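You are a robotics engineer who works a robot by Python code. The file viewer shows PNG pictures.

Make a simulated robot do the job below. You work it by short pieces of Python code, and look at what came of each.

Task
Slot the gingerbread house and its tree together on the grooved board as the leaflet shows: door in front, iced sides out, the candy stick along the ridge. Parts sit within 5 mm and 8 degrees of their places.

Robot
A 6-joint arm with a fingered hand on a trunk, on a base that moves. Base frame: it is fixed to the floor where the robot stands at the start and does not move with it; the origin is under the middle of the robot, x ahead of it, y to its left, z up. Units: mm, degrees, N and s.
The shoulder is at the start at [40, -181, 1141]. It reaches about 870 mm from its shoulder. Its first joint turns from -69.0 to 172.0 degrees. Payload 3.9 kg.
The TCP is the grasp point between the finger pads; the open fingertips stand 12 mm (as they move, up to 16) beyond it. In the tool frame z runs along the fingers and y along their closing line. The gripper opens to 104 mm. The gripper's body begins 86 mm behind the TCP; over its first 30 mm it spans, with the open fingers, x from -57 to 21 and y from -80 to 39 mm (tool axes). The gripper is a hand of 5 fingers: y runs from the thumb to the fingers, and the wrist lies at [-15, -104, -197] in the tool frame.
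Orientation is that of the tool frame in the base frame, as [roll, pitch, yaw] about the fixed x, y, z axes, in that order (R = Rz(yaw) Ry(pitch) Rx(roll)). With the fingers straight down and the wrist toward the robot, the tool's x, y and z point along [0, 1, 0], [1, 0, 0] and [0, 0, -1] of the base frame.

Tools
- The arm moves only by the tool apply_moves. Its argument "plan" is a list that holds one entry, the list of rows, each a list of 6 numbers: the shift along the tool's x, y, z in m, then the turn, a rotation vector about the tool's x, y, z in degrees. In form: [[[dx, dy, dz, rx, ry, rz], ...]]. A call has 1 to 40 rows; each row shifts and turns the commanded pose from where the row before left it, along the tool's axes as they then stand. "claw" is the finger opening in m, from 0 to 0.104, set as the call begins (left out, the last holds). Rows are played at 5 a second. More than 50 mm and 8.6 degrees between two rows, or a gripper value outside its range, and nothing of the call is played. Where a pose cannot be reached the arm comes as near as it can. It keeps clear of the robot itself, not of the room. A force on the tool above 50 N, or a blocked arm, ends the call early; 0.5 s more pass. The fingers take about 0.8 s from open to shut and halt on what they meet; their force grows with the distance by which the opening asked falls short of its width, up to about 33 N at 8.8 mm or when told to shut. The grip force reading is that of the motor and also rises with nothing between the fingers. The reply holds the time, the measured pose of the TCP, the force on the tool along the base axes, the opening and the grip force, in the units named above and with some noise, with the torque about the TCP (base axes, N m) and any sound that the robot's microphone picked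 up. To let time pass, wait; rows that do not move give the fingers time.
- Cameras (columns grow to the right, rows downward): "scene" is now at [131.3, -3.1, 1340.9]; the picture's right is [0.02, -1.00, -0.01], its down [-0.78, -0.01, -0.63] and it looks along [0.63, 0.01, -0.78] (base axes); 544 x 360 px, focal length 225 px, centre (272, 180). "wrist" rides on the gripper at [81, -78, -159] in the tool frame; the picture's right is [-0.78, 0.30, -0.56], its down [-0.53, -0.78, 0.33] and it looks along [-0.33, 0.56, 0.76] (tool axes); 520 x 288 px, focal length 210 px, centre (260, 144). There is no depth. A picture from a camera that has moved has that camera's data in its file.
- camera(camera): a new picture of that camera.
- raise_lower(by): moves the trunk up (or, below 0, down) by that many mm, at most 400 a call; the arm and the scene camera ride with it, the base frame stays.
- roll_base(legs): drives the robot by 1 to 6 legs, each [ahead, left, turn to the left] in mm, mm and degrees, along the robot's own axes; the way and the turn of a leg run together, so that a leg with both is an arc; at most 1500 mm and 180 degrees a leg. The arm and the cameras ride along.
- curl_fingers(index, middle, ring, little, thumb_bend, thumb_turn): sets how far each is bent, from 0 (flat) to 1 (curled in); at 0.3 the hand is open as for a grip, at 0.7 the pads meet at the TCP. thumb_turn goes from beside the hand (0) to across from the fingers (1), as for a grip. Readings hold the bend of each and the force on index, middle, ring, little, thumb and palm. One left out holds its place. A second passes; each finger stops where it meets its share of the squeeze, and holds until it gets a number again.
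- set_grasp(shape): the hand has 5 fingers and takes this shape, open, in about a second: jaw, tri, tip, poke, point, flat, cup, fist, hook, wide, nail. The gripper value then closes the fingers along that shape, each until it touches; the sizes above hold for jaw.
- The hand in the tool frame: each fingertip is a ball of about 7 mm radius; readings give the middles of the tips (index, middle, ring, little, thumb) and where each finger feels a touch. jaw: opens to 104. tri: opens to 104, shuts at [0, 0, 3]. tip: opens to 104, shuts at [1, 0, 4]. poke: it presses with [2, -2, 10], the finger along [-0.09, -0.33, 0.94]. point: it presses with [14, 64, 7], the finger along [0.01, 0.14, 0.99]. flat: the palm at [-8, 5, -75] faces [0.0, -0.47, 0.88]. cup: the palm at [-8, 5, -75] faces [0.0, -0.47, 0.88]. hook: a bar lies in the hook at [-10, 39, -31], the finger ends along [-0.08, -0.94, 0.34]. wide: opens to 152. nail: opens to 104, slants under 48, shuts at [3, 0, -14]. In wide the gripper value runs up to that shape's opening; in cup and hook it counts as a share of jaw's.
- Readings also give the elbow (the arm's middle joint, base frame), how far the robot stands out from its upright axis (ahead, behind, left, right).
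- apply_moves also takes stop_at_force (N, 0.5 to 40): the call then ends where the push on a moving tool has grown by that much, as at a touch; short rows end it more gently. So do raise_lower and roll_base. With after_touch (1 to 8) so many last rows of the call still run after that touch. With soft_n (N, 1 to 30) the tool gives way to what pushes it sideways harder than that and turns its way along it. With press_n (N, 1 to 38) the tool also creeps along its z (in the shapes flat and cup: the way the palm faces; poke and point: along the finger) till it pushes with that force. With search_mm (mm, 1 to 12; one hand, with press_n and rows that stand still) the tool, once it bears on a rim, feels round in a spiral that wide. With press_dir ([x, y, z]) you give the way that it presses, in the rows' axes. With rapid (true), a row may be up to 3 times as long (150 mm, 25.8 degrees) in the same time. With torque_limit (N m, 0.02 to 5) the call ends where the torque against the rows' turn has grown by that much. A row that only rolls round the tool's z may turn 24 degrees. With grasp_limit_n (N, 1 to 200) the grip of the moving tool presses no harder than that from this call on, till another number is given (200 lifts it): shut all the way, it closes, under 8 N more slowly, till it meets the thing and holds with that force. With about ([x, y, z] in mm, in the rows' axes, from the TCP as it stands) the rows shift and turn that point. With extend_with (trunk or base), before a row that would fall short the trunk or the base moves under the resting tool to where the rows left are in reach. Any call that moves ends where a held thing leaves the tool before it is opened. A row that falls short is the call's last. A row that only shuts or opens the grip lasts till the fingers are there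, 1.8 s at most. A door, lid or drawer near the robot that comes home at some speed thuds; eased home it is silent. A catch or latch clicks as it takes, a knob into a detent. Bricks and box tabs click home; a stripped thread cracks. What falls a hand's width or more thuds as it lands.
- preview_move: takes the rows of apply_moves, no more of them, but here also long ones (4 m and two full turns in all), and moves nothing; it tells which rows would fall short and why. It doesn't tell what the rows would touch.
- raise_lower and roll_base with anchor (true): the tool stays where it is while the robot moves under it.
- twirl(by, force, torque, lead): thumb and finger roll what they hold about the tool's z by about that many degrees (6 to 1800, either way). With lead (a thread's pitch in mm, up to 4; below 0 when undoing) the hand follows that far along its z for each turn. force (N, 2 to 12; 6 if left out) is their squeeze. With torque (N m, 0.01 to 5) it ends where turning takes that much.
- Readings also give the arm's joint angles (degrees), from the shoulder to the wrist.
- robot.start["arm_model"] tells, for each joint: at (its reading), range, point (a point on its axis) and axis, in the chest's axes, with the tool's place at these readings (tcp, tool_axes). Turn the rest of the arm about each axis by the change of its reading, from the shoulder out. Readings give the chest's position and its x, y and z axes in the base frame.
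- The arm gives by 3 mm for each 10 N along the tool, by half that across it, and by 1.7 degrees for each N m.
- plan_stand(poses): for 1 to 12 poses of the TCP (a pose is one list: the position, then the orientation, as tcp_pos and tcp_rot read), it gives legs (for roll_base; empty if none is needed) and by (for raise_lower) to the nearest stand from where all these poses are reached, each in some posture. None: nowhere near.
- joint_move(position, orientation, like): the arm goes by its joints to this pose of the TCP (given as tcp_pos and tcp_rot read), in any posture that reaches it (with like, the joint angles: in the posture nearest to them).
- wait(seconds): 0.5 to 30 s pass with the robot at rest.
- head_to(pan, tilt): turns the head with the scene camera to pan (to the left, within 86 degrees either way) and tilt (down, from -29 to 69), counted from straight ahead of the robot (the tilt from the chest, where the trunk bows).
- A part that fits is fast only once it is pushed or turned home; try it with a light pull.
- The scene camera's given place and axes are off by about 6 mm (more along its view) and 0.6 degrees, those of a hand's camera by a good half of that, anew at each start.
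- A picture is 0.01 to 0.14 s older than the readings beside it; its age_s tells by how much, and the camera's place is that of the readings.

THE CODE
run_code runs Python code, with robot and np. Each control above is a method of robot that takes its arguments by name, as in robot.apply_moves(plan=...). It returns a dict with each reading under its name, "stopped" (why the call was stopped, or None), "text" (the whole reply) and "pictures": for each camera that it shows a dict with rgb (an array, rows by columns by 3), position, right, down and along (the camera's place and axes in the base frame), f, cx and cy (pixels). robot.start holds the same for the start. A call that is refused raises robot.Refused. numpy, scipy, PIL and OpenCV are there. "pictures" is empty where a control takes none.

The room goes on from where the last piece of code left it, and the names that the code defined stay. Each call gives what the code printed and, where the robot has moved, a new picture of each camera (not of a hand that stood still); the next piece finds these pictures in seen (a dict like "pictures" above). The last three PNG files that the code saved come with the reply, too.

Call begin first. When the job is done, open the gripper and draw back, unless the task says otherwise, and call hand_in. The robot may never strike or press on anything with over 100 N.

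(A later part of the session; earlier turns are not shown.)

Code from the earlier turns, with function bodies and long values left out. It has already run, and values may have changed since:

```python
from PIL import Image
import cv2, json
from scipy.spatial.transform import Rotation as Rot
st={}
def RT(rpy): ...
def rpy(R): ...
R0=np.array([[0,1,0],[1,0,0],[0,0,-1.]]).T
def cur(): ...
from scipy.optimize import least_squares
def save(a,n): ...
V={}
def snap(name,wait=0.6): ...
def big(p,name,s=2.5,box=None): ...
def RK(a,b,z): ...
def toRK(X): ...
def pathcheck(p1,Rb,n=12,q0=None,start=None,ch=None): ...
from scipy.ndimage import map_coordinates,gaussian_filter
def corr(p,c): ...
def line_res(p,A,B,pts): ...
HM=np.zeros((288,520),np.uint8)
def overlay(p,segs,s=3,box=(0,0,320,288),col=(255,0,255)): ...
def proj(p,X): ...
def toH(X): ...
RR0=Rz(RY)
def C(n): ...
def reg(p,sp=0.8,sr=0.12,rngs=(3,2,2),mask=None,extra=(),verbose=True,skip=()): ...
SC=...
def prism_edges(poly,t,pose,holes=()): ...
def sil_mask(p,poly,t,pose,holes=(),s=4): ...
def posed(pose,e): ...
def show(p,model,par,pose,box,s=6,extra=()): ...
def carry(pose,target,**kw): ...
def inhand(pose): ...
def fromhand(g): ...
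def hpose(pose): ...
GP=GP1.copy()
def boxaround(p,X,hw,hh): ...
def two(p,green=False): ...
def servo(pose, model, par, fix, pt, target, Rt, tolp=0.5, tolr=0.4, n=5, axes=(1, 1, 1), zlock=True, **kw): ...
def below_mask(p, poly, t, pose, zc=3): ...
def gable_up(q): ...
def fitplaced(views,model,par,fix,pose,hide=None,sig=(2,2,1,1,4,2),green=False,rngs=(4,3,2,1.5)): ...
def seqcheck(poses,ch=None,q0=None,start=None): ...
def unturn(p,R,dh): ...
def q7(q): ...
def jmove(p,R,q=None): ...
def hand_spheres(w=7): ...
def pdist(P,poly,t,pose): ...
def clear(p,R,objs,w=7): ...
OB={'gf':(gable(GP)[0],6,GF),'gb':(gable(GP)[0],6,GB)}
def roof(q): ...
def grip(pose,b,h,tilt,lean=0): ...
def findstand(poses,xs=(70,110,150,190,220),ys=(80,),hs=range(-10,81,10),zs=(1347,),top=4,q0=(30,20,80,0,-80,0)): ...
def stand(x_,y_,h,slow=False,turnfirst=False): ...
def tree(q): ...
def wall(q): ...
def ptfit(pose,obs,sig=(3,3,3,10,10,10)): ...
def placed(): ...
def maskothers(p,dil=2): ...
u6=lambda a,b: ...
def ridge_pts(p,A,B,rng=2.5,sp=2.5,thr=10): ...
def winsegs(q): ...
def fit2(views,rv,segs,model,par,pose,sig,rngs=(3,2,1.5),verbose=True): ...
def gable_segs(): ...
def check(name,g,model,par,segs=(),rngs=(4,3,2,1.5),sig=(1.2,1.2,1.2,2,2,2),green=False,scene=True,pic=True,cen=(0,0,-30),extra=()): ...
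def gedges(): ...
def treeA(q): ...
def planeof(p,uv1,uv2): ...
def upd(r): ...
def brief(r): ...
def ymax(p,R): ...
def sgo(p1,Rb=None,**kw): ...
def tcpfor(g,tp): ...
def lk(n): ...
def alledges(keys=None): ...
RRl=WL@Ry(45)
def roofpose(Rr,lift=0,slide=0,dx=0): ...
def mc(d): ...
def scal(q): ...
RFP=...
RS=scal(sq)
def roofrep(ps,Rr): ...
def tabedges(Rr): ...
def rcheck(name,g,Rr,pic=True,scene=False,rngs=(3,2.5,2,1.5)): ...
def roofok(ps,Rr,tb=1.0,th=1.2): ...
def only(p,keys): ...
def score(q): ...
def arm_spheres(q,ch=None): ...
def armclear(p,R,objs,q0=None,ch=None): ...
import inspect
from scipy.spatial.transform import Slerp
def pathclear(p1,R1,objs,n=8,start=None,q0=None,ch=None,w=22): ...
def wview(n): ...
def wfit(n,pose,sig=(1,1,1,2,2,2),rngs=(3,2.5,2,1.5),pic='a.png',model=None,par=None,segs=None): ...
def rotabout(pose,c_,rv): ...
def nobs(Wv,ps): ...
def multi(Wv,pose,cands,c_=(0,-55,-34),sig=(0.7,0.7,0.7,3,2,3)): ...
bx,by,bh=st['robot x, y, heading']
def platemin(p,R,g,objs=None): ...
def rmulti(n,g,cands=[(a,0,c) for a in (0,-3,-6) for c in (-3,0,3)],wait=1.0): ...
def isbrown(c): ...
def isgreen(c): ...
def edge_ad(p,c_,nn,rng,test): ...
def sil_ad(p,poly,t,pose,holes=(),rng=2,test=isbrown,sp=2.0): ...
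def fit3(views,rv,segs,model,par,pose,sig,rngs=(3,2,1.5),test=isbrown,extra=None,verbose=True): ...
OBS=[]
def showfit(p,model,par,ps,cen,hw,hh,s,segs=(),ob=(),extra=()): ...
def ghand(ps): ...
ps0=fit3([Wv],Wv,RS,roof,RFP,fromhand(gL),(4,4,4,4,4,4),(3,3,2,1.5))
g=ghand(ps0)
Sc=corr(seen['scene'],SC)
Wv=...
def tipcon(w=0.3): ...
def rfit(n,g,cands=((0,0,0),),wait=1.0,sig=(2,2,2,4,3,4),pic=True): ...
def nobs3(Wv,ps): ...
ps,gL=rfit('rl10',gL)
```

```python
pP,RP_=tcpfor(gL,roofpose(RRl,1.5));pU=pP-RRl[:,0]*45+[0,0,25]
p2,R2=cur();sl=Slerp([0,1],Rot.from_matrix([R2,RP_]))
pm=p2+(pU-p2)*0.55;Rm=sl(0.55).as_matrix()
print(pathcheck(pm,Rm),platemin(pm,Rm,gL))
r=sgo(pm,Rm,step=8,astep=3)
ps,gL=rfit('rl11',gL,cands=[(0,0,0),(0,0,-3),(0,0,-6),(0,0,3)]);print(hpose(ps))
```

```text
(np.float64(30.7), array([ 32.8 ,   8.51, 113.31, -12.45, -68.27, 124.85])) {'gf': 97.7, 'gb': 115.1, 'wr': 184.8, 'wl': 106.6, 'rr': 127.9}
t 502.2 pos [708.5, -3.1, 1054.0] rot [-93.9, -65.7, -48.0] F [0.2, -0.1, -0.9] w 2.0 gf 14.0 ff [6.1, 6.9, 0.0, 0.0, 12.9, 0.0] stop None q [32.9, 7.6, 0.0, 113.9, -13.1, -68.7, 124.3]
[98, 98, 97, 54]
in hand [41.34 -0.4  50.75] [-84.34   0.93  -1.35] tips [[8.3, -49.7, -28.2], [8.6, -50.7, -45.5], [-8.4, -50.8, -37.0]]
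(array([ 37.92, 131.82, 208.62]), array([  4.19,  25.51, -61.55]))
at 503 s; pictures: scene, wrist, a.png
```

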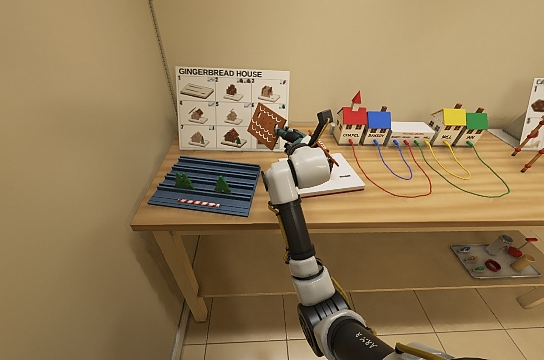

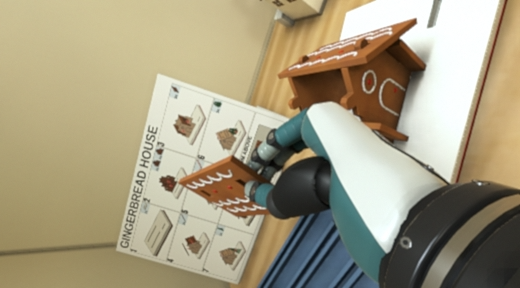

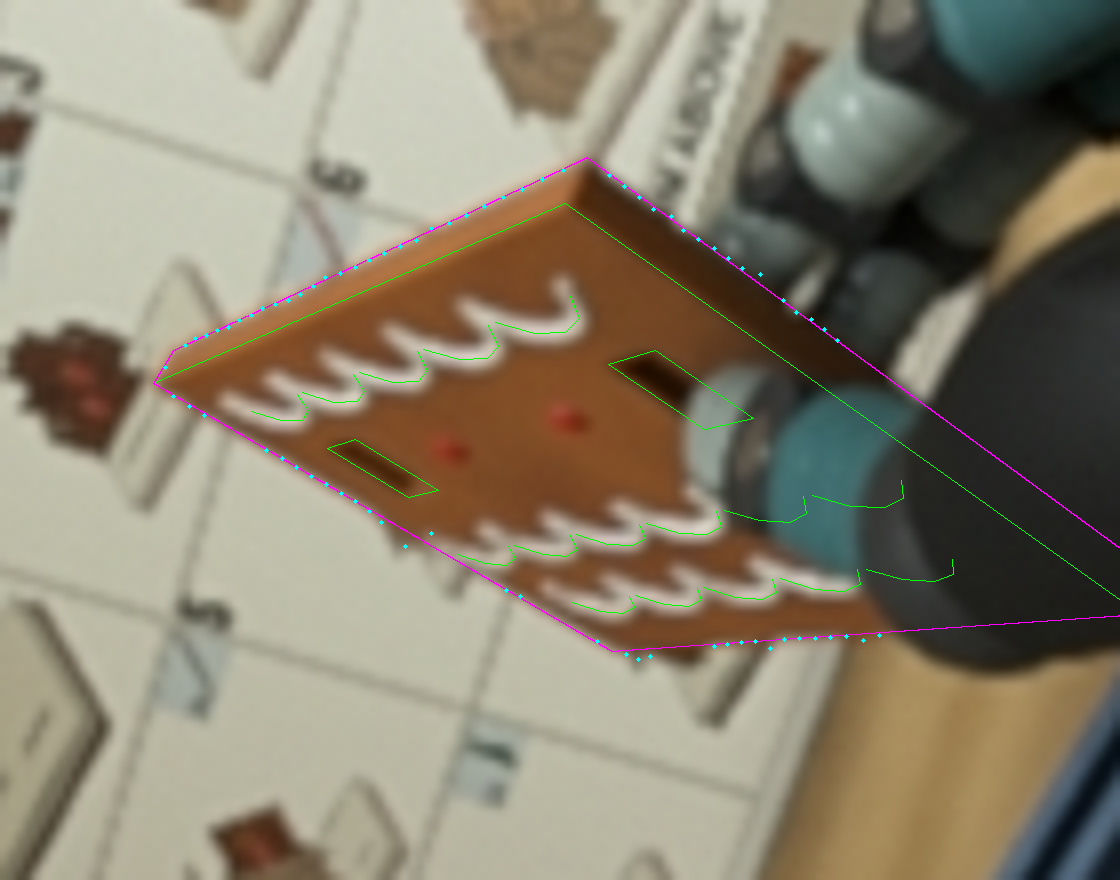

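```python
pP,RP_=tcpfor(gL,roofpose(RRl,1.5));pU=pP-RRl[:,0]*45+[0,0,20]
print(pathcheck(pU,RP_),platemin(pU,RP_,gL))
r=sgo(pU,RP_,step=8,astep=3)
ps,gL=rfit('rl12',gL,cands=[(0,0,0),(0,0,-3),(0,0,-6),(0,0,3)]);print(hpose(ps));roofrep(ps,RRl)
big(V['rl12'],'w.png',2.4)
```

```text
(np.float64(23.0), array([ 34.7 ,   5.37, 113.82, -27.87, -88.42, 149.05])) {'gf': 46.5, 'gb': 46.1, 'wr': 124.3, 'wl': 64.6, 'rr': 61.2}
t 506.6 pos [681.0, -71.4, 1032.2] rot [-97.0, -46.0, -71.7] F [-0.3, 0.0, -0.1] w 2.2 gf 14.0 ff [6.1, 7.4, 0.0, 0.1, 13.1, 0.1] stop None q [35.2, 4.6, 0.0, 114.2, -28.6, -89.2, 148.3]
[87, 84, 57, 45]
in hand [41.8  -0.71 49.95] [-84.12   0.43  -0.5 ] tips [[8.6, -49.0, -28.7], [8.6, -50.1, -45.9], [-8.7, -50.9, -37.8]]
(array([ -0.88,  34.25, 176.1 ]), array([ -0.47,  44.13, -90.99]))
   hole b=40: lift 59.4  along ridge -0.8  up slope 14.9
   hole b=-40: lift 60.4  along ridge -0.8  up slope 14.5
   rot (normal, ridge, slope axes) [ 0.22 -0.86 -0.71]
at 508 s; pictures: scene, wrist, a.png, w.png
```

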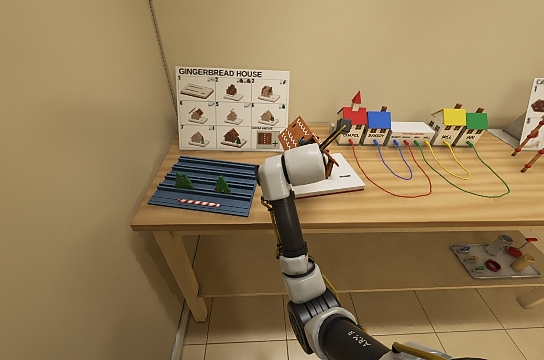

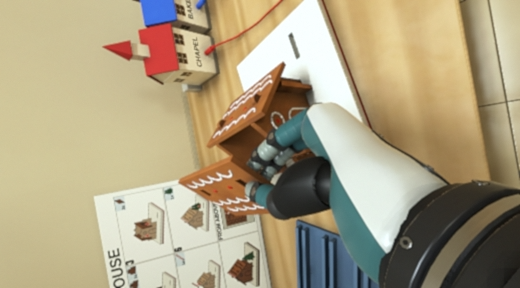

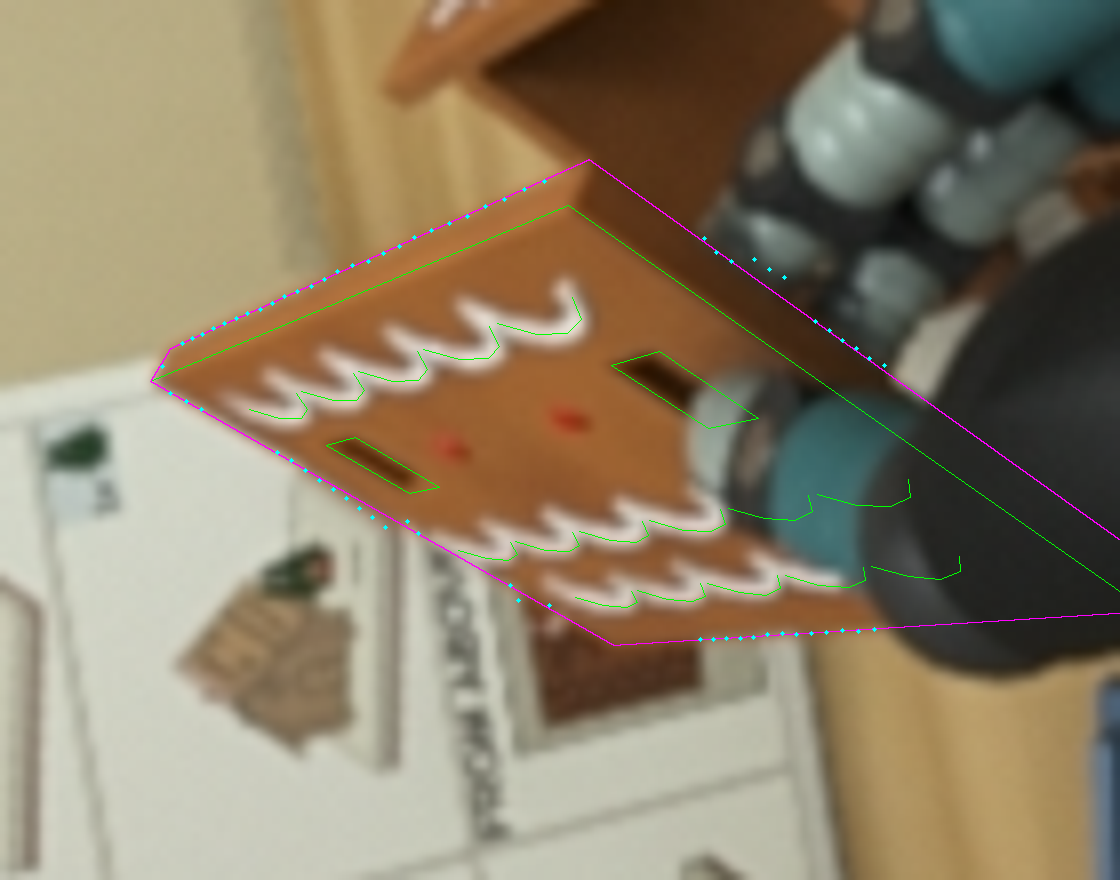

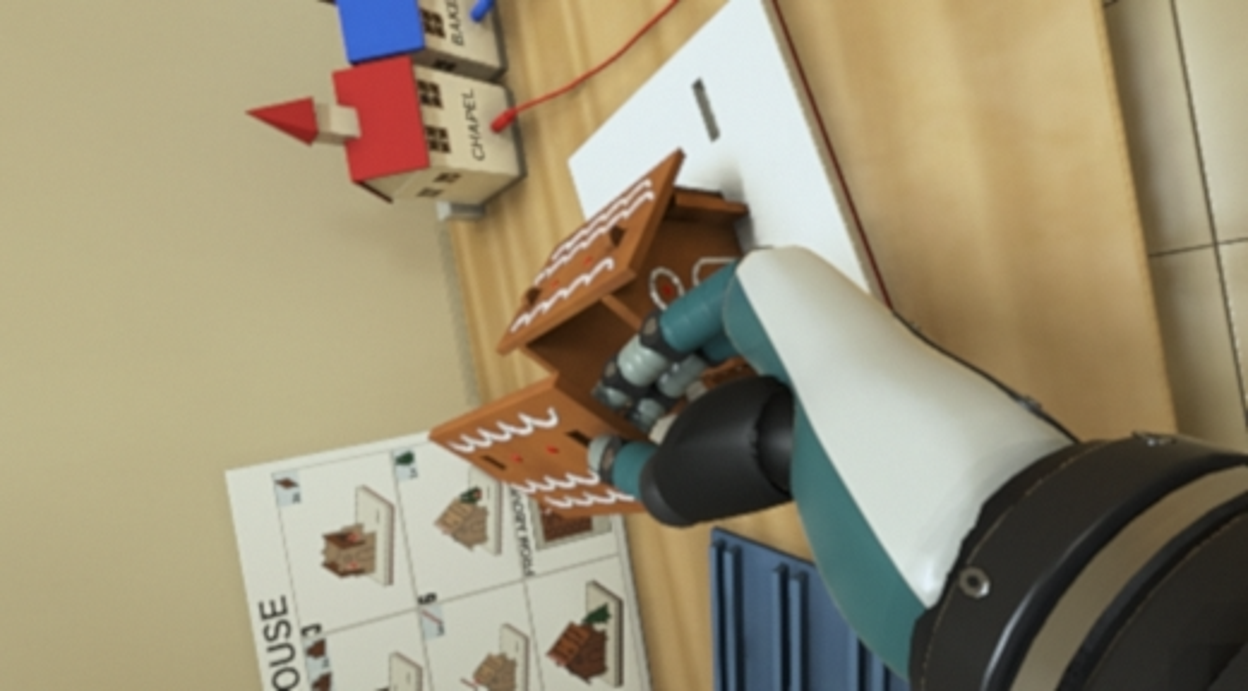

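```python
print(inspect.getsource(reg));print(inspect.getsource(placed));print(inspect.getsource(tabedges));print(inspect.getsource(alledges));print(GP)
Wc=reg(C('rl12'),mask=HM)
segs=[]
for k in ('gf','gb','rr','wr'):
    poly,t,pose=OB[k];segs+=prism_edges(poly,t,pose,())
save(overlay(Wc,segs,6,(170,0,370,200)),'a.png')
print({k:hpose(v[2]) for k,v in OB.items()})
```

```text
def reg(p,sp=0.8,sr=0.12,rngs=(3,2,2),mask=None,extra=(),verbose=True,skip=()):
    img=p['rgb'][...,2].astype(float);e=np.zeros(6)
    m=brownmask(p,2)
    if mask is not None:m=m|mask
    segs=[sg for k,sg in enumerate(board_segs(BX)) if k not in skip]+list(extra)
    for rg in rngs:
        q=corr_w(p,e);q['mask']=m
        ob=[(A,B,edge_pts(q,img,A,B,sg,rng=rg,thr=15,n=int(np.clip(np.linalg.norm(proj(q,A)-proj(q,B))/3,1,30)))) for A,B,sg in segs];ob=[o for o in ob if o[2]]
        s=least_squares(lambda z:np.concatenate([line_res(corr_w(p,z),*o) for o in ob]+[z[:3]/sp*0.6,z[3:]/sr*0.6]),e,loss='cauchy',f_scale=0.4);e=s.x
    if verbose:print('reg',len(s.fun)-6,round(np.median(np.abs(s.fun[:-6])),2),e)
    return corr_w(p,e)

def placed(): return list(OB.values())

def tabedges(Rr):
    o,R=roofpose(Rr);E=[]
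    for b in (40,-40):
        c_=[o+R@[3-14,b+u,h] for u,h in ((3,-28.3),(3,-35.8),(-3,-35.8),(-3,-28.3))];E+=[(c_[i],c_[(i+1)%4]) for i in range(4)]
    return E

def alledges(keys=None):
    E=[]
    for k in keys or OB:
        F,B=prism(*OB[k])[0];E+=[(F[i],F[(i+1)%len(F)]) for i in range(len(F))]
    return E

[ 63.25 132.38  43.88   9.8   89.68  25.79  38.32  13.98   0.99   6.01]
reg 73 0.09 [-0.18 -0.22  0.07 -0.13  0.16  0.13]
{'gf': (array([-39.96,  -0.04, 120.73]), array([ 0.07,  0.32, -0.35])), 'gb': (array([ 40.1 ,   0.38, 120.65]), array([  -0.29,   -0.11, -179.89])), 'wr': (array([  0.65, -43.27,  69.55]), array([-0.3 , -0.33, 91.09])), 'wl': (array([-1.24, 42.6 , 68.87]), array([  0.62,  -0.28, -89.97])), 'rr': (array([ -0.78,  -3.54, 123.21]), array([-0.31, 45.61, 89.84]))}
at 508 s; pictures: a.png
```

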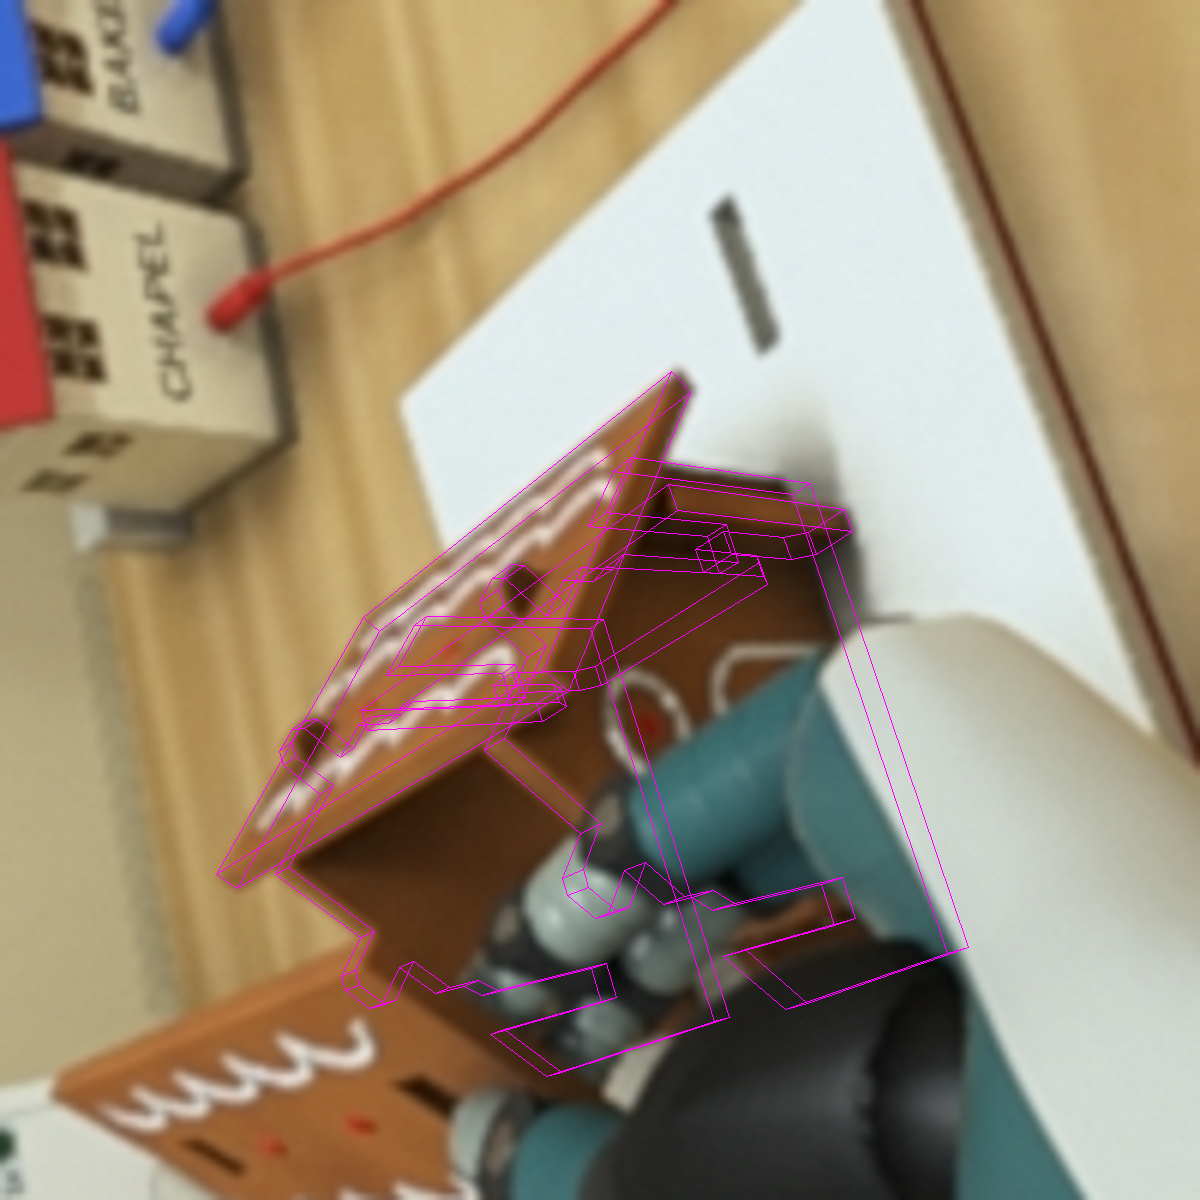

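```python
def rck(n,g,wait=1.0,sig=(1,1,1,2.5,2.5,2.5),rngs=(2.5,2,1.5)):
    snap(n,wait);W0=C(n);W0['hmask']=wview(n)['mask']
    W0['mask']=np.zeros(W0['rgb'].shape[:2],np.uint8)
    ps=fit3([W0],W0,RS,roof,RFP,fromhand(g),sig,rngs,extra=tipcon());ob=OBS[0];g=ghand(ps)
    Wc=reg(C(n),mask=HM)
    # carry the pose from the unregistered camera to the registered one
    A0=np.stack([W0['right'],W0['down'],W0['along']],1);A1=np.stack([Wc['right'],Wc['down'],Wc['along']],1);D=A1@A0.T
    pr=(np.array(Wc['position'])+D@(ps[0]-W0['position']),D@ps[1])
    print('by joints:');roofrep(ps,RRl);print('by board:');roofrep(pr,RRl)
    ex=tabedges(RRl)+prism_edges(*OB['rr'],())
    Wc['hmask']=W0['hmask']
    save(showfit(Wc,roof,RFP,pr,(0,0,-10),75,62,8,RS,ob,extra=ex),'a.png')
    return ps,pr,g
tg=roofpose(RRl,24,0.3,-1.0)
r=carry(ps,tg,step=5,astep=1.5,stop_at_force=3)
ps,pr,gL=rck('rl13',gL)
```

```text
t 509.7 pos [683.4, -87.7, 994.7] rot [-96.4, -45.1, -71.0] F [0.3, 0.3, -0.5] w 2.2 gf 14.0 ff [6.4, 7.4, 0.0, 0.0, 13.2, 0.1] stop None q [28.7, 9.4, 0.0, 114.6, -23.6, -84.5, 153.7]
fit n [63] 25 med 0.13 [-1.29 -0.25  0.51 -0.46  0.37 -0.61] sd [0.46 0.83 0.39 0.29 0.21 0.16]
in hand [42.29 -1.99 49.64] [-84.58  -0.14  -0.92] tips [[10.5, -48.4, -29.5], [10.5, -50.1, -46.3], [-6.4, -50.0, -38.1]]
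reg 74 0.13 [ 0.33 -0.36  0.01 -0.06  0.18  0.05]
by joints:
   hole b=40: lift 23.7  along ridge -1.8  up slope -0.5
   hole b=-40: lift 24.2  along ridge -1.8  up slope 0.5
   rot (normal, ridge, slope axes) [-0.77  0.45 -0.39]
by board:
   hole b=40: lift 22.9  along ridge -2.0  up slope -0.9
   hole b=-40: lift 23.6  along ridge -1.9  up slope 0.4
   rot (normal, ridge, slope axes) [-0.93  0.43 -0.49]
at 511 s; pictures: scene, wrist, a.png
```

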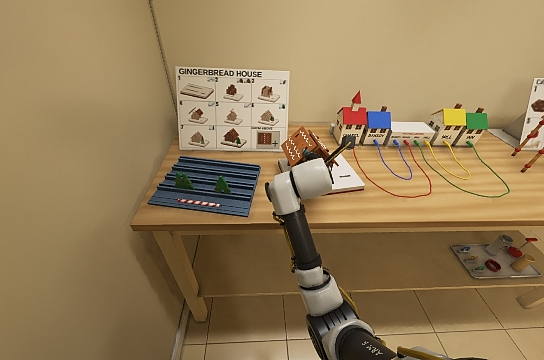

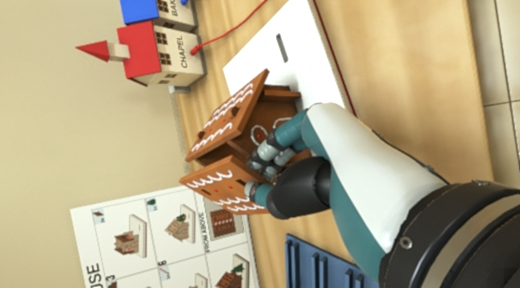

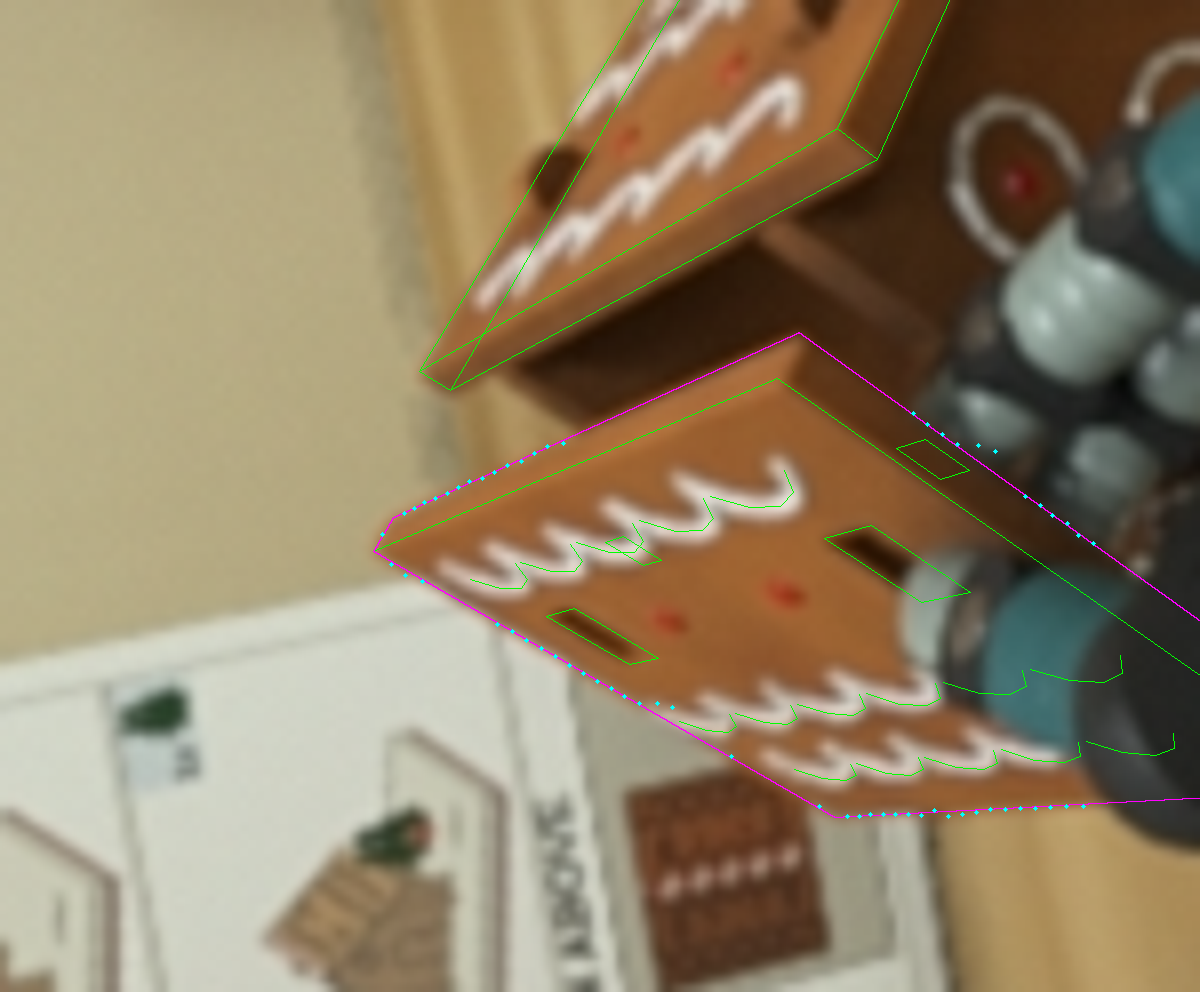

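```python
print(st['fingertips'],st['bend'])
for i in range(3):
    r=upd(robot.wait(seconds=0.5));print(np.array(st['fingertips'])[[0,1,4]].tolist())
save(np.vstack([np.hstack([np.array(Image.fromarray(V[n]['rgb'][145:225,170:280]).resize((660,480),Image.BICUBIC)) for n in ns]) for ns in (('rl10','rl11'),('rl12','rl13'))]),'a.png')
def tipcon2(T_,tcp,k=6):
    X=tcp[0]+T_@tcp[1].T
    def ex(ps):
        a=(X-ps[0])@ps[1][:,0];return np.r_[np.repeat(((a[0]+a[1])/2+a[2])/2*0.25,k*k),(a[0]-a[1])/0.6*0.5]
    return ex
T_=np.array(st['fingertips'])[[0,1,4]]
for n in ('rl9','rl10','rl11','rl12','rl13'):
    W0=C(n);W0['hmask']=wview(n)['mask'];tc=V[n]['tcp']
    g0=gL if n in('rl11','rl12','rl13') else (np.array([41.27,-2.04,50.35]),R0.T@RT([-83.85,2.07,-0.43]))
    for ex in (None,tipcon2(T_,tc,8)):
        p_=fit3([W0],W0,RS,roof,RFP,(tc[0]+tc[1]@g0[0],tc[1]@g0[1]),(3,3,3,3,3,3),(2.5,2,1.5),extra=ex,verbose=False)
        g_=(tc[1].T@(p_[0]-tc[0]),tc[1].T@p_[1]);print(n,g_[0],rpy(R0@g_[1]),((T_-g_[0])@g_[1]).round(1).tolist())
```

```text
[[8.2, 7.9, 4.2], [-8.7, 7.6, 4.1], [-24.8, -3.9, -65.2], [-36.6, -5.1, -69.9], [-0.2, -9.2, 3.5]] [0.7, 0.7, 1.0, 1.0, 0.69, 1.0]
[[8.2, 7.9, 4.2], [-8.7, 7.6, 4.1], [-0.2, -9.2, 3.5]]
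[[8.2, 7.9, 4.2], [-8.7, 7.6, 4.1], [-0.2, -9.2, 3.5]]
[[8.2, 7.9, 4.2], [-8.7, 7.6, 4.1], [-0.2, -9.2, 3.5]]
rl9 [40.42 -2.53 49.58] [-83.89   2.02  -0.42] [[9.1, -48.9, -27.1], [8.9, -50.8, -43.9], [-8.0, -49.9, -35.6]]
rl9 [40.22 -2.16 50.33] [-83.85   2.14  -0.52] [[8.6, -49.6, -26.8], [8.5, -51.5, -43.6], [-8.4, -50.6, -35.3]]
rl10 [41.43 -2.28 49.88] [-83.85   2.01  -0.36] [[8.8, -49.3, -28.0], [8.6, -51.2, -44.8], [-8.3, -50.3, -36.5]]
rl10 [41.32 -2.11 50.24] [-83.82   2.05  -0.42] [[8.6, -49.7, -27.9], [8.4, -51.6, -44.7], [-8.5, -50.7, -36.3]]
rl11 [41.51 -0.7  50.14] [-84.4    0.83  -1.23] [[8.7, -49.1, -28.5], [8.7, -50.8, -45.3], [-8.3, -50.4, -37.1]]
rl11 [41.42 -0.54 50.45] [-84.38   0.89  -1.3 ] [[8.5, -49.4, -28.3], [8.6, -51.2, -45.1], [-8.4, -50.7, -37.0]]
rl12 [41.79 -0.68 50.01] [-84.08   0.48  -0.52] [[8.5, -49.1, -28.6], [8.4, -50.9, -45.4], [-8.5, -50.5, -37.0]]
rl12 [41.81 -0.72 49.93] [-84.11   0.43  -0.49] [[8.6, -49.0, -28.7], [8.4, -50.8, -45.5], [-8.5, -50.4, -37.1]]
rl13 [42.71 -2.61 48.4 ] [-84.73  -0.32  -0.77] [[11.2, -47.1, -30.2], [11.1, -48.8, -47.0], [-5.8, -48.7, -38.7]]
rl13 [41.32 -0.28 53.  ] [-83.96   0.46  -1.41] [[8.6, -52.1, -27.6], [8.7, -53.9, -44.4], [-8.3, -53.6, -36.3]]
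at 512 s; pictures: scene, wrist, a.png
```

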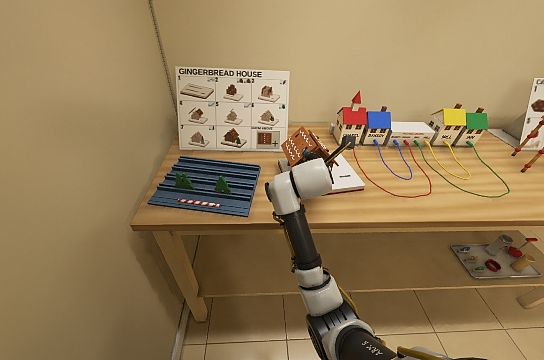

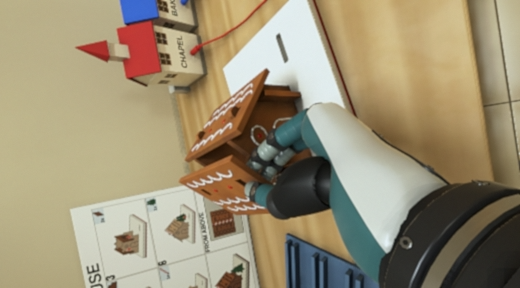

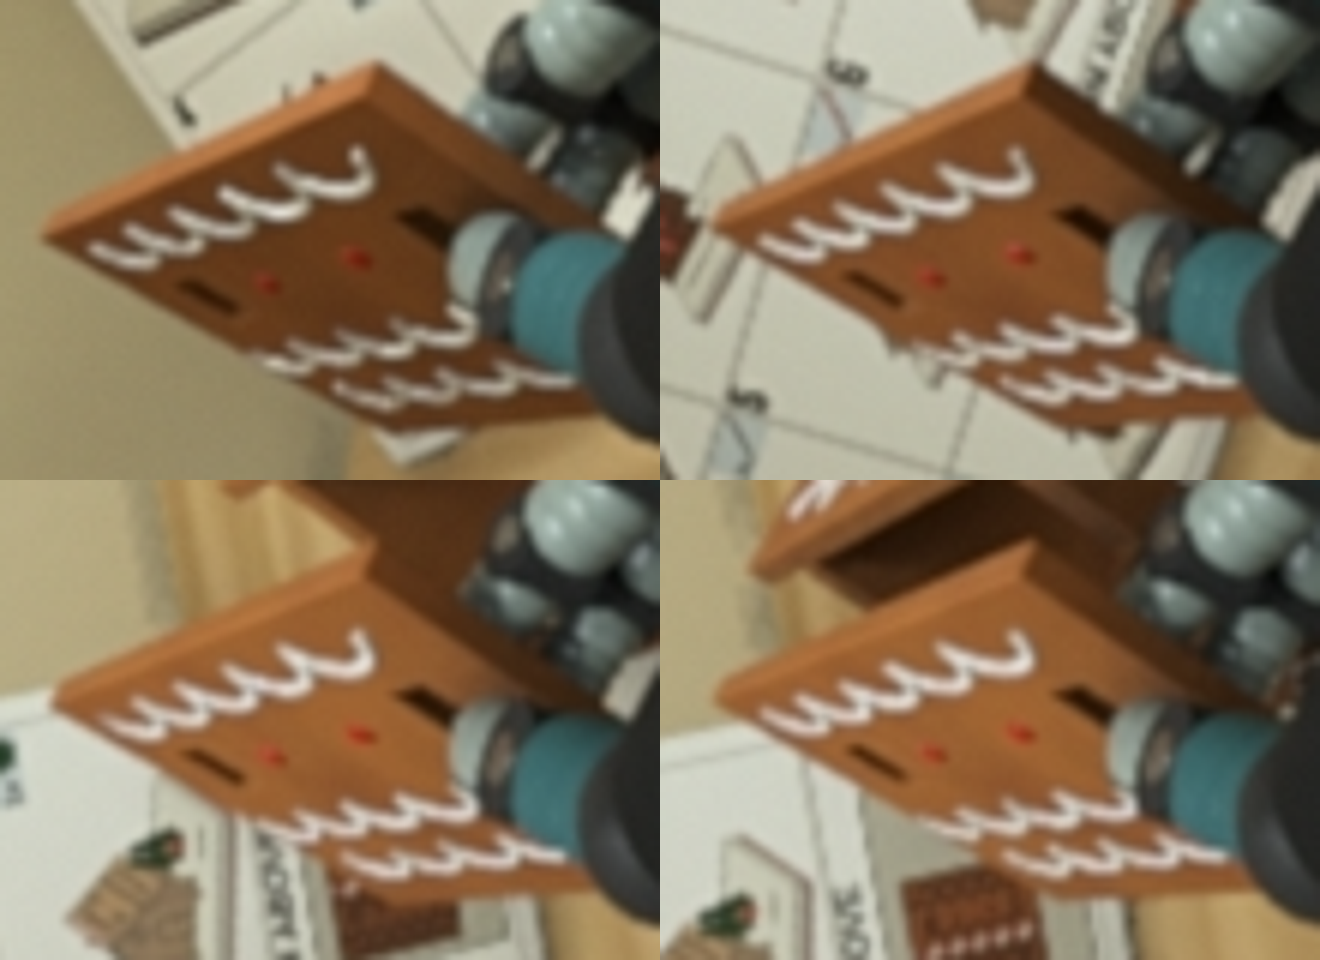

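```python
def tipcon(k=8):
    T_=np.array(st['fingertips'])[[0,1,4]];p0,Ra=cur();X=p0+T_@Ra.T
    def ex(ps):
        L=(X-ps[0])@ps[1];a=L[:,0]
        return np.r_[np.repeat(((a[0]+a[1])/2+a[2])/2*0.25,k*k),np.repeat((L[2,1]+50.6)*0.25,36),np.repeat((L[2,2]+37.0)*0.25,9),(a[0]-a[1])/0.6*0.5]
    return ex
gL=(np.array([41.6,-0.4,50.3]),R0.T@RT([-84.2,0.3,-0.9]))
ps,pr,gL=rck('rl14',gL)
print(toH(cur()[0]))
for t in np.array(st['fingertips'])[[0,1,4]]:print(toH(cur()[0]+cur()[1]@t))
```

```text
fit n [61] 25 med 0.11 [-0.42 -0.11 -0.21  0.39  0.28  0.29] sd [0.23 0.4  0.25 0.36 0.2  0.17]
in hand [41.39 -0.82 50.21] [-83.81   0.61  -1.15] tips [[8.9, -49.4, -27.8], [8.9, -51.3, -44.6], [-8.0, -50.9, -36.5]]
reg 74 0.12 [ 0.28 -0.32  0.01 -0.05  0.17  0.04]
by joints:
   hole b=40: lift 23.3  along ridge -0.7  up slope -1.0
   hole b=-40: lift 22.8  along ridge -0.7  up slope -1.0
   rot (normal, ridge, slope axes) [0.01 0.75 0.33]
by board:
   hole b=40: lift 22.5  along ridge -0.9  up slope -1.4
   hole b=-40: lift 22.2  along ridge -0.9  up slope -1.2
   rot (normal, ridge, slope axes) [-0.15  0.73  0.23]
[-55.14  43.18 112.37]
[-50.1   32.14 112.31]
[-52.02  44.13 100.56]
[-51.66  50.13 118.41]
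at 513 s; pictures: scene, wrist, a.png
```

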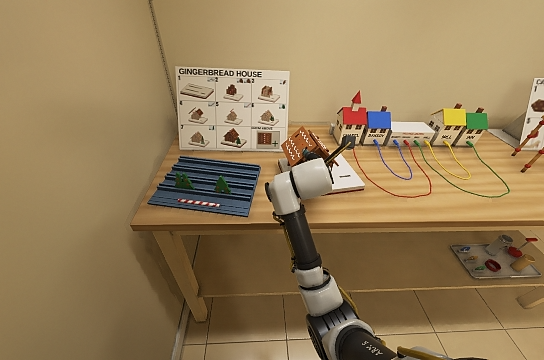

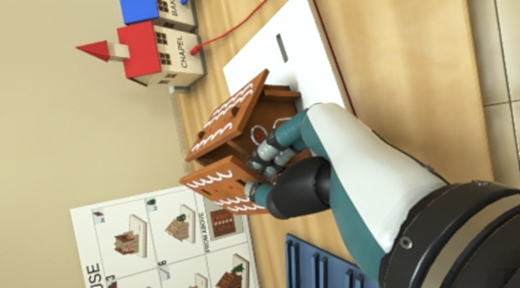

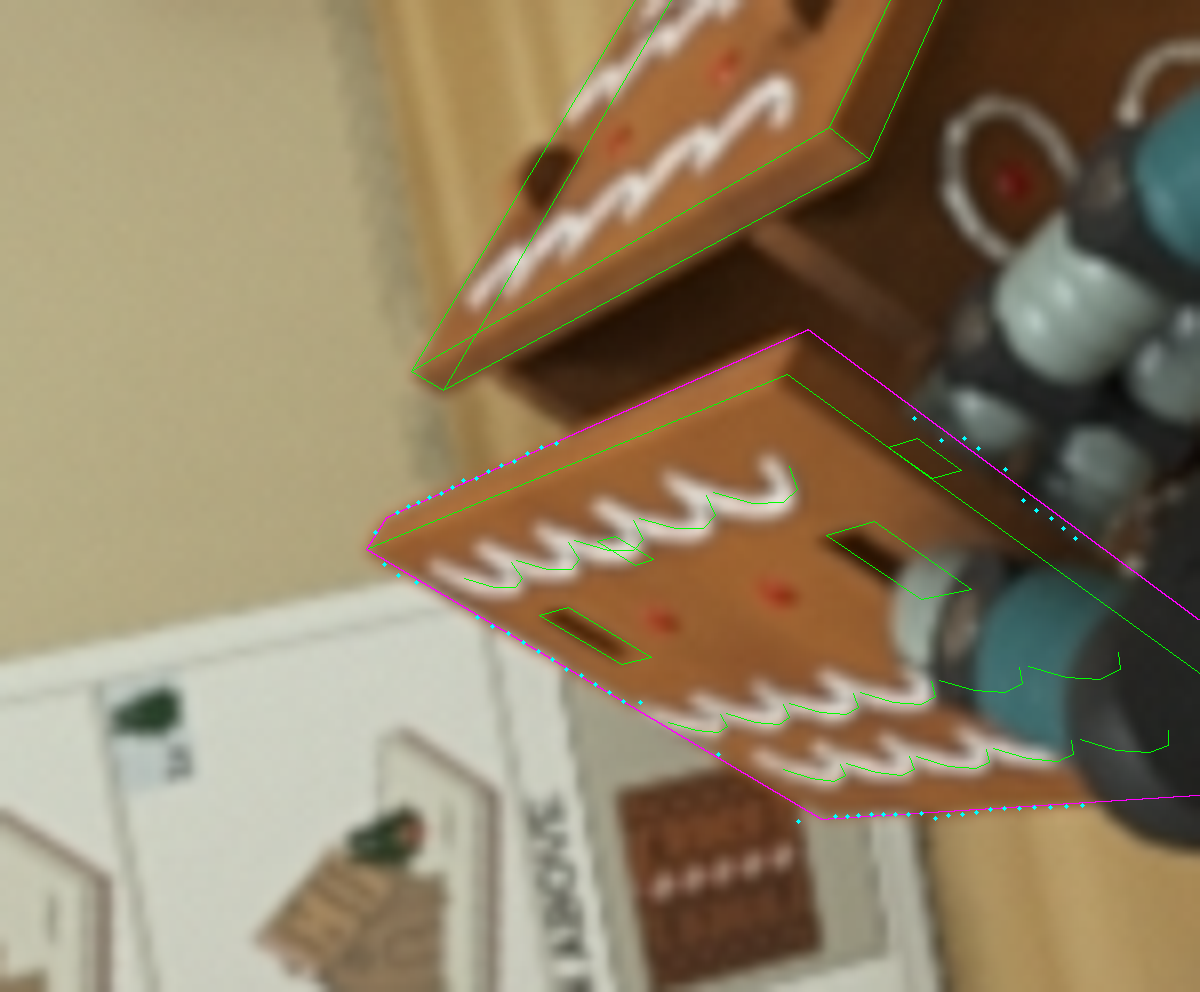

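```python
Ls=[];Rs_=[]
for n in ['rl%d'%i for i in range(15)]:
    p=C(n);tc=V[n]['tcp'];A=np.stack([p['right'],p['down'],p['along']],1)
    Ls.append(tc[1].T@(np.array(p['position'])-tc[0]));Rs_.append(tc[1].T@A)
Rm_=Rot.from_matrix(Rs_).mean().as_matrix();Lm=np.mean(Ls,0)
for i,(L,R_) in enumerate(zip(Ls,Rs_)):
    u=R_.T@(np.array([0,0,3.5])-L)
    print(i,L,Rot.from_matrix(Rm_.T@R_).as_rotvec(degrees=True),'tcp px',u[:2]/u[2]*210)
def CF(n):
    p=dict(C(n));tc=V[n]['tcp'];A=tc[1]@Rm_
    p['position']=tc[0]+tc[1]@Lm;p['right'],p['down'],p['along']=A.T;return p
T_=np.array(st['fingertips'])[[0,1,4]]
for n in ('rl9','rl10','rl11','rl12','rl13','rl14'):
    W0=CF(n);W0['hmask']=wview(n)['mask'];tc=V[n]['tcp']
    g0=gL if n not in('rl9','rl10') else (np.array([41.27,-2.04,50.35]),R0.T@RT([-83.85,2.07,-0.43]))
    for ex in (None,tipcon2(T_,tc,8)):
        p_=fit3([W0],W0,RS,roof,RFP,(tc[0]+tc[1]@g0[0],tc[1]@g0[1]),(3,3,3,3,3,3),(2.5,2,1.5),extra=ex,verbose=False)
        g_=(tc[1].T@(p_[0]-tc[0]),tc[1].T@p_[1]);print(n,g_[0],rpy(R0@g_[1]),((T_-g_[0])@g_[1]).round(1).tolist())
```

```text
0 [  80.62  -81.72 -160.46] [ 0.01 -0.13 -0.05] tcp px [-3.38 35.97]
1 [  80.4   -81.45 -162.2 ] [-0.    0.15 -0.01] tcp px [-5.64 36.45]
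2 [  79.21  -81.9  -161.99] [ 0.04 -0.01  0.05] tcp px [-5.72 35.53]
3 [  80.04  -81.7  -161.52] [ 0.04 -0.12  0.03] tcp px [-4.44 36.02]
4 [  79.65  -82.47 -161.42] [-0.05 -0.03 -0.19] tcp px [-4.95 34.74]
5 [  79.66  -82.49 -161.32] [-0.04 -0.01 -0.19] tcp px [-4.93 34.78]
6 [  79.96  -80.29 -161.47] [-0.02 -0.05 -0.01] tcp px [-5.24 37.06]
7 [  79.66  -82.47 -160.19] [-0.01 -0.02  0.04] tcp px [-4.11 34.64]
8 [  79.74  -82.45 -160.3 ] [-0.02 -0.01  0.04] tcp px [-4.14 34.72]
9 [  79.45  -81.62 -162.06] [ 0.02 -0.03  0.01] tcp px [-5.61 35.85]
10 [  79.81  -81.36 -161.51] [ 0.11 -0.08  0.09] tcp px [-4.85 36.48]
11 [  81.44  -81.13 -162.35] [-0.09  0.09  0.1 ] tcp px [-4.67 36.96]
12 [  81.3   -80.87 -160.64] [0.   0.15 0.06] tcp px [-4.14 37.12]
13 [  81.44  -82.79 -161.51] [0.01 0.06 0.  ] tcp px [-3.6  35.63]
14 [  81.49  -82.73 -161.63] [0.01 0.06 0.01] tcp px [-3.64 35.71]
rl9 [41.09 -2.77 50.19] [-83.93   2.02  -0.43] [[9.3, -49.6, -27.7], [9.1, -51.4, -44.5], [-7.8, -50.6, -36.2]]
rl9 [40.76 -2.19 51.42] [-83.86   2.17  -0.6 ] [[8.6, -50.8, -27.2], [8.5, -52.7, -44.0], [-8.4, -51.7, -35.7]]
rl10 [41.31 -3.   50.02] [-84.     2.08  -0.39] [[9.5, -49.4, -28.0], [9.3, -51.3, -44.8], [-7.6, -50.4, -36.5]]
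rl10 [40.92 -2.34 51.39] [-83.9    2.27  -0.52] [[8.7, -50.8, -27.4], [8.5, -52.7, -44.2], [-8.4, -51.7, -35.9]]
rl11 [40.68 -1.28 51.27] [-84.35   0.86  -1.09] [[9.1, -50.2, -27.5], [9.1, -51.9, -44.3], [-7.9, -51.5, -36.1]]
rl11 [40.41 -0.79 52.26] [-84.26   1.01  -1.23] [[8.5, -51.2, -27.0], [8.6, -53.0, -43.8], [-8.4, -52.5, -35.7]]
rl12 [41.04 -1.68 50.03] [-83.93   0.68  -0.51] [[9.3, -49.2, -27.7], [9.2, -51.0, -44.5], [-7.7, -50.5, -36.2]]
rl12 [40.68 -1.03 51.34] [-83.85   0.88  -0.7 ] [[8.6, -50.5, -27.1], [8.5, -52.4, -43.9], [-8.4, -51.8, -35.6]]
rl13 [41.64 -1.73 48.76] [-84.66  -0.26  -0.77] [[10.3, -47.4, -29.0], [10.2, -49.1, -45.8], [-6.7, -49.0, -37.5]]
rl13 [40.74 -0.25 51.64] [-84.22   0.23  -1.15] [[8.6, -50.5, -27.4], [8.7, -52.3, -44.2], [-8.3, -52.0, -36.1]]
rl14 [41.57 -1.59 49.07] [-84.61  -0.22  -0.83] [[10.1, -47.8, -28.9], [10.1, -49.4, -45.7], [-6.8, -49.3, -37.4]]
rl14 [40.72 -0.22 51.72] [-84.2    0.22  -1.19] [[8.6, -50.6, -27.4], [8.7, -52.4, -44.2], [-8.3, -52.1, -36.0]]
at 513 s; pictures: none, as the robot has not moved
```

```python
def tipcon(k=8):
    T_=np.array(st['fingertips'])[[0,1,4]];p0,Ra=cur();X=p0+T_@Ra.T
    def ex(ps):
        L=(X-ps[0])@ps[1];a=L[:,0]
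        return np.r_[np.repeat(((a[0]+a[1])/2+a[2])/2*0.25,k*k),np.repeat((L[2,1]+51.9)*0.25,16),(a[0]-a[1])/0.6*0.5]
    return ex
def camR(p): return np.stack([p['right'],p['down'],p['along']],1)
def viacam(ps,W0,W1):
    D=camR(W1)@camR(W0).T;return (np.array(W1['position'])+D@(ps[0]-W0['position']),D@ps[1])
def rck(n,g,wait=1.0,sig=(1,1,1,2.5,2.5,2.5),rngs=(2.5,2,1.5)):
    snap(n,wait);W0=CF(n);W0['hmask']=wview(n)['mask']
    ps=fit3([W0],W0,RS,roof,RFP,fromhand(g),sig,rngs,extra=tipcon());ob=OBS[0];g=ghand(ps)
    Wm=dict(C(n));Wm['position']=(np.array(Wm['position'])+W0['position'])/2
    Wc=reg(Wm,mask=HM);pr=viacam(ps,W0,Wc)
    print('by joints:');roofrep(ps,RRl);print('by board:');roofrep(pr,RRl)
    ex=tabedges(RRl)+prism_edges(*OB['rr'],())
    save(showfit(Wc,roof,RFP,pr,(0,0,-10),75,62,8,RS,ob,extra=ex),'a.png')
    return ps,pr,g
gL=(np.array([40.72,-0.22,51.72]),R0.T@RT([-84.2,0.22,-1.19]))
ps,pr,gL=rck('rl15',gL)
```

```text
fit n [63] 25 med 0.05 [-0.05 -0.03 -0.   -0.01 -0.05 -0.  ] sd [0.22 0.35 0.22 0.29 0.19 0.12]
in hand [40.72 -0.27 51.69] [-84.21   0.21  -1.14] tips [[8.6, -50.5, -27.4], [8.7, -52.3, -44.2], [-8.3, -52.1, -36.0]]
reg 74 0.12 [ 0.3  -0.32  0.   -0.13  0.12  0.05]
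by joints:
   hole b=40: lift 22.4  along ridge 0.4  up slope -2.1
   hole b=-40: lift 22.5  along ridge 0.4  up slope -1.6
   rot (normal, ridge, slope axes) [-0.39  0.71 -0.07]
by board:
   hole b=40: lift 22.0  along ridge 0.1  up slope -1.9
   hole b=-40: lift 22.2  along ridge 0.2  up slope -1.1
   rot (normal, ridge, slope axes) [-0.57  0.62 -0.17]
at 514 s; pictures: scene, wrist, a.png
```

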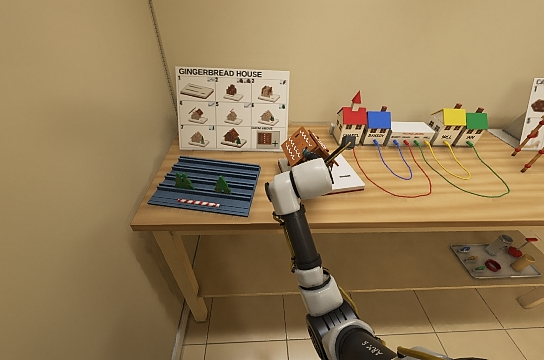

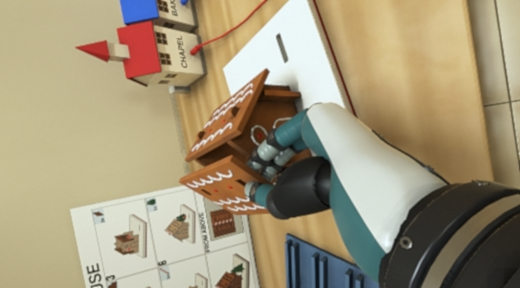

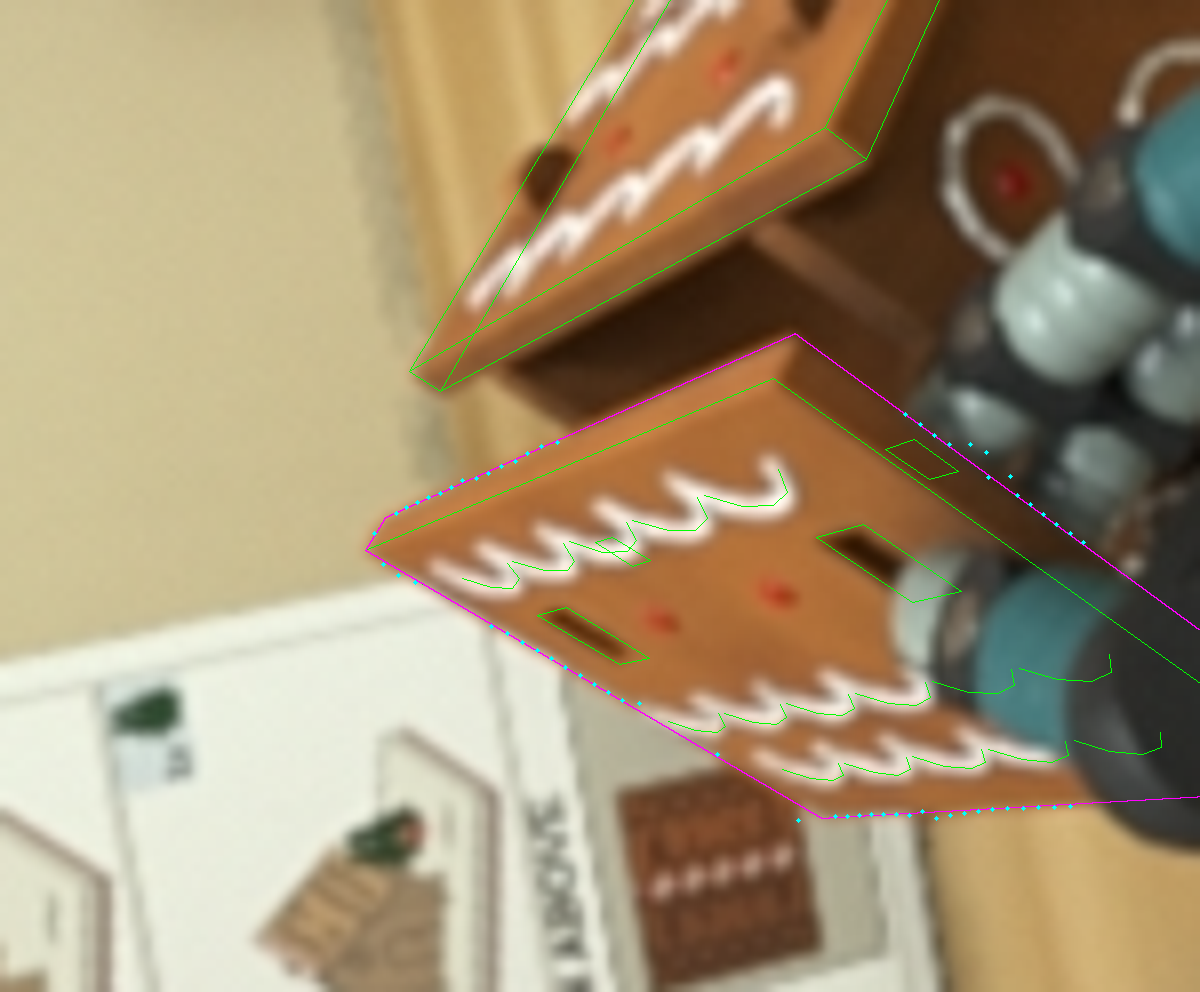

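```python
r=carry(pr,roofpose(RRl,17,0.0,-0.7),step=2,astep=0.5,stop_at_force=2)
ps,pr,gL=rck('rl16',gL)
```

```text
t 515.4 pos [682.7, -91.9, 991.5] rot [-95.8, -45.8, -72.0] F [0.2, 0.3, -0.9] w 2.7 gf 13.9 ff [6.4, 7.0, 0.1, 0.0, 12.9, 0.0] stop None q [27.6, 9.9, 0.0, 114.4, -24.2, -83.1, 154.6]
fit n [73] 26 med 0.05 [-0.82 -0.12 -0.12 -0.07 -0.53  0.73] sd [0.23 0.35 0.2  0.23 0.2  0.12]
in hand [40.6  -1.09 51.57] [-84.28   0.88  -0.55] tips [[8.6, -50.5, -27.4], [8.9, -52.8, -43.9], [-8.4, -51.9, -36.1]]
reg 74 0.08 [ 1.33 -0.11 -0.02 -0.5   0.33  0.01]
by joints:
   hole b=40: lift 18.8  along ridge -1.4  up slope -0.0
   hole b=-40: lift 17.8  along ridge -1.4  up slope -0.4
   rot (normal, ridge, slope axes) [ 0.24 -0.45  0.69]
by board:
   hole b=40: lift 17.4  along ridge -0.7  up slope -0.6
   hole b=-40: lift 16.7  along ridge -0.7  up slope -0.5
   rot (normal, ridge, slope axes) [-0.05 -0.69  0.5 ]
at 516 s; pictures: scene, wrist, a.png
```

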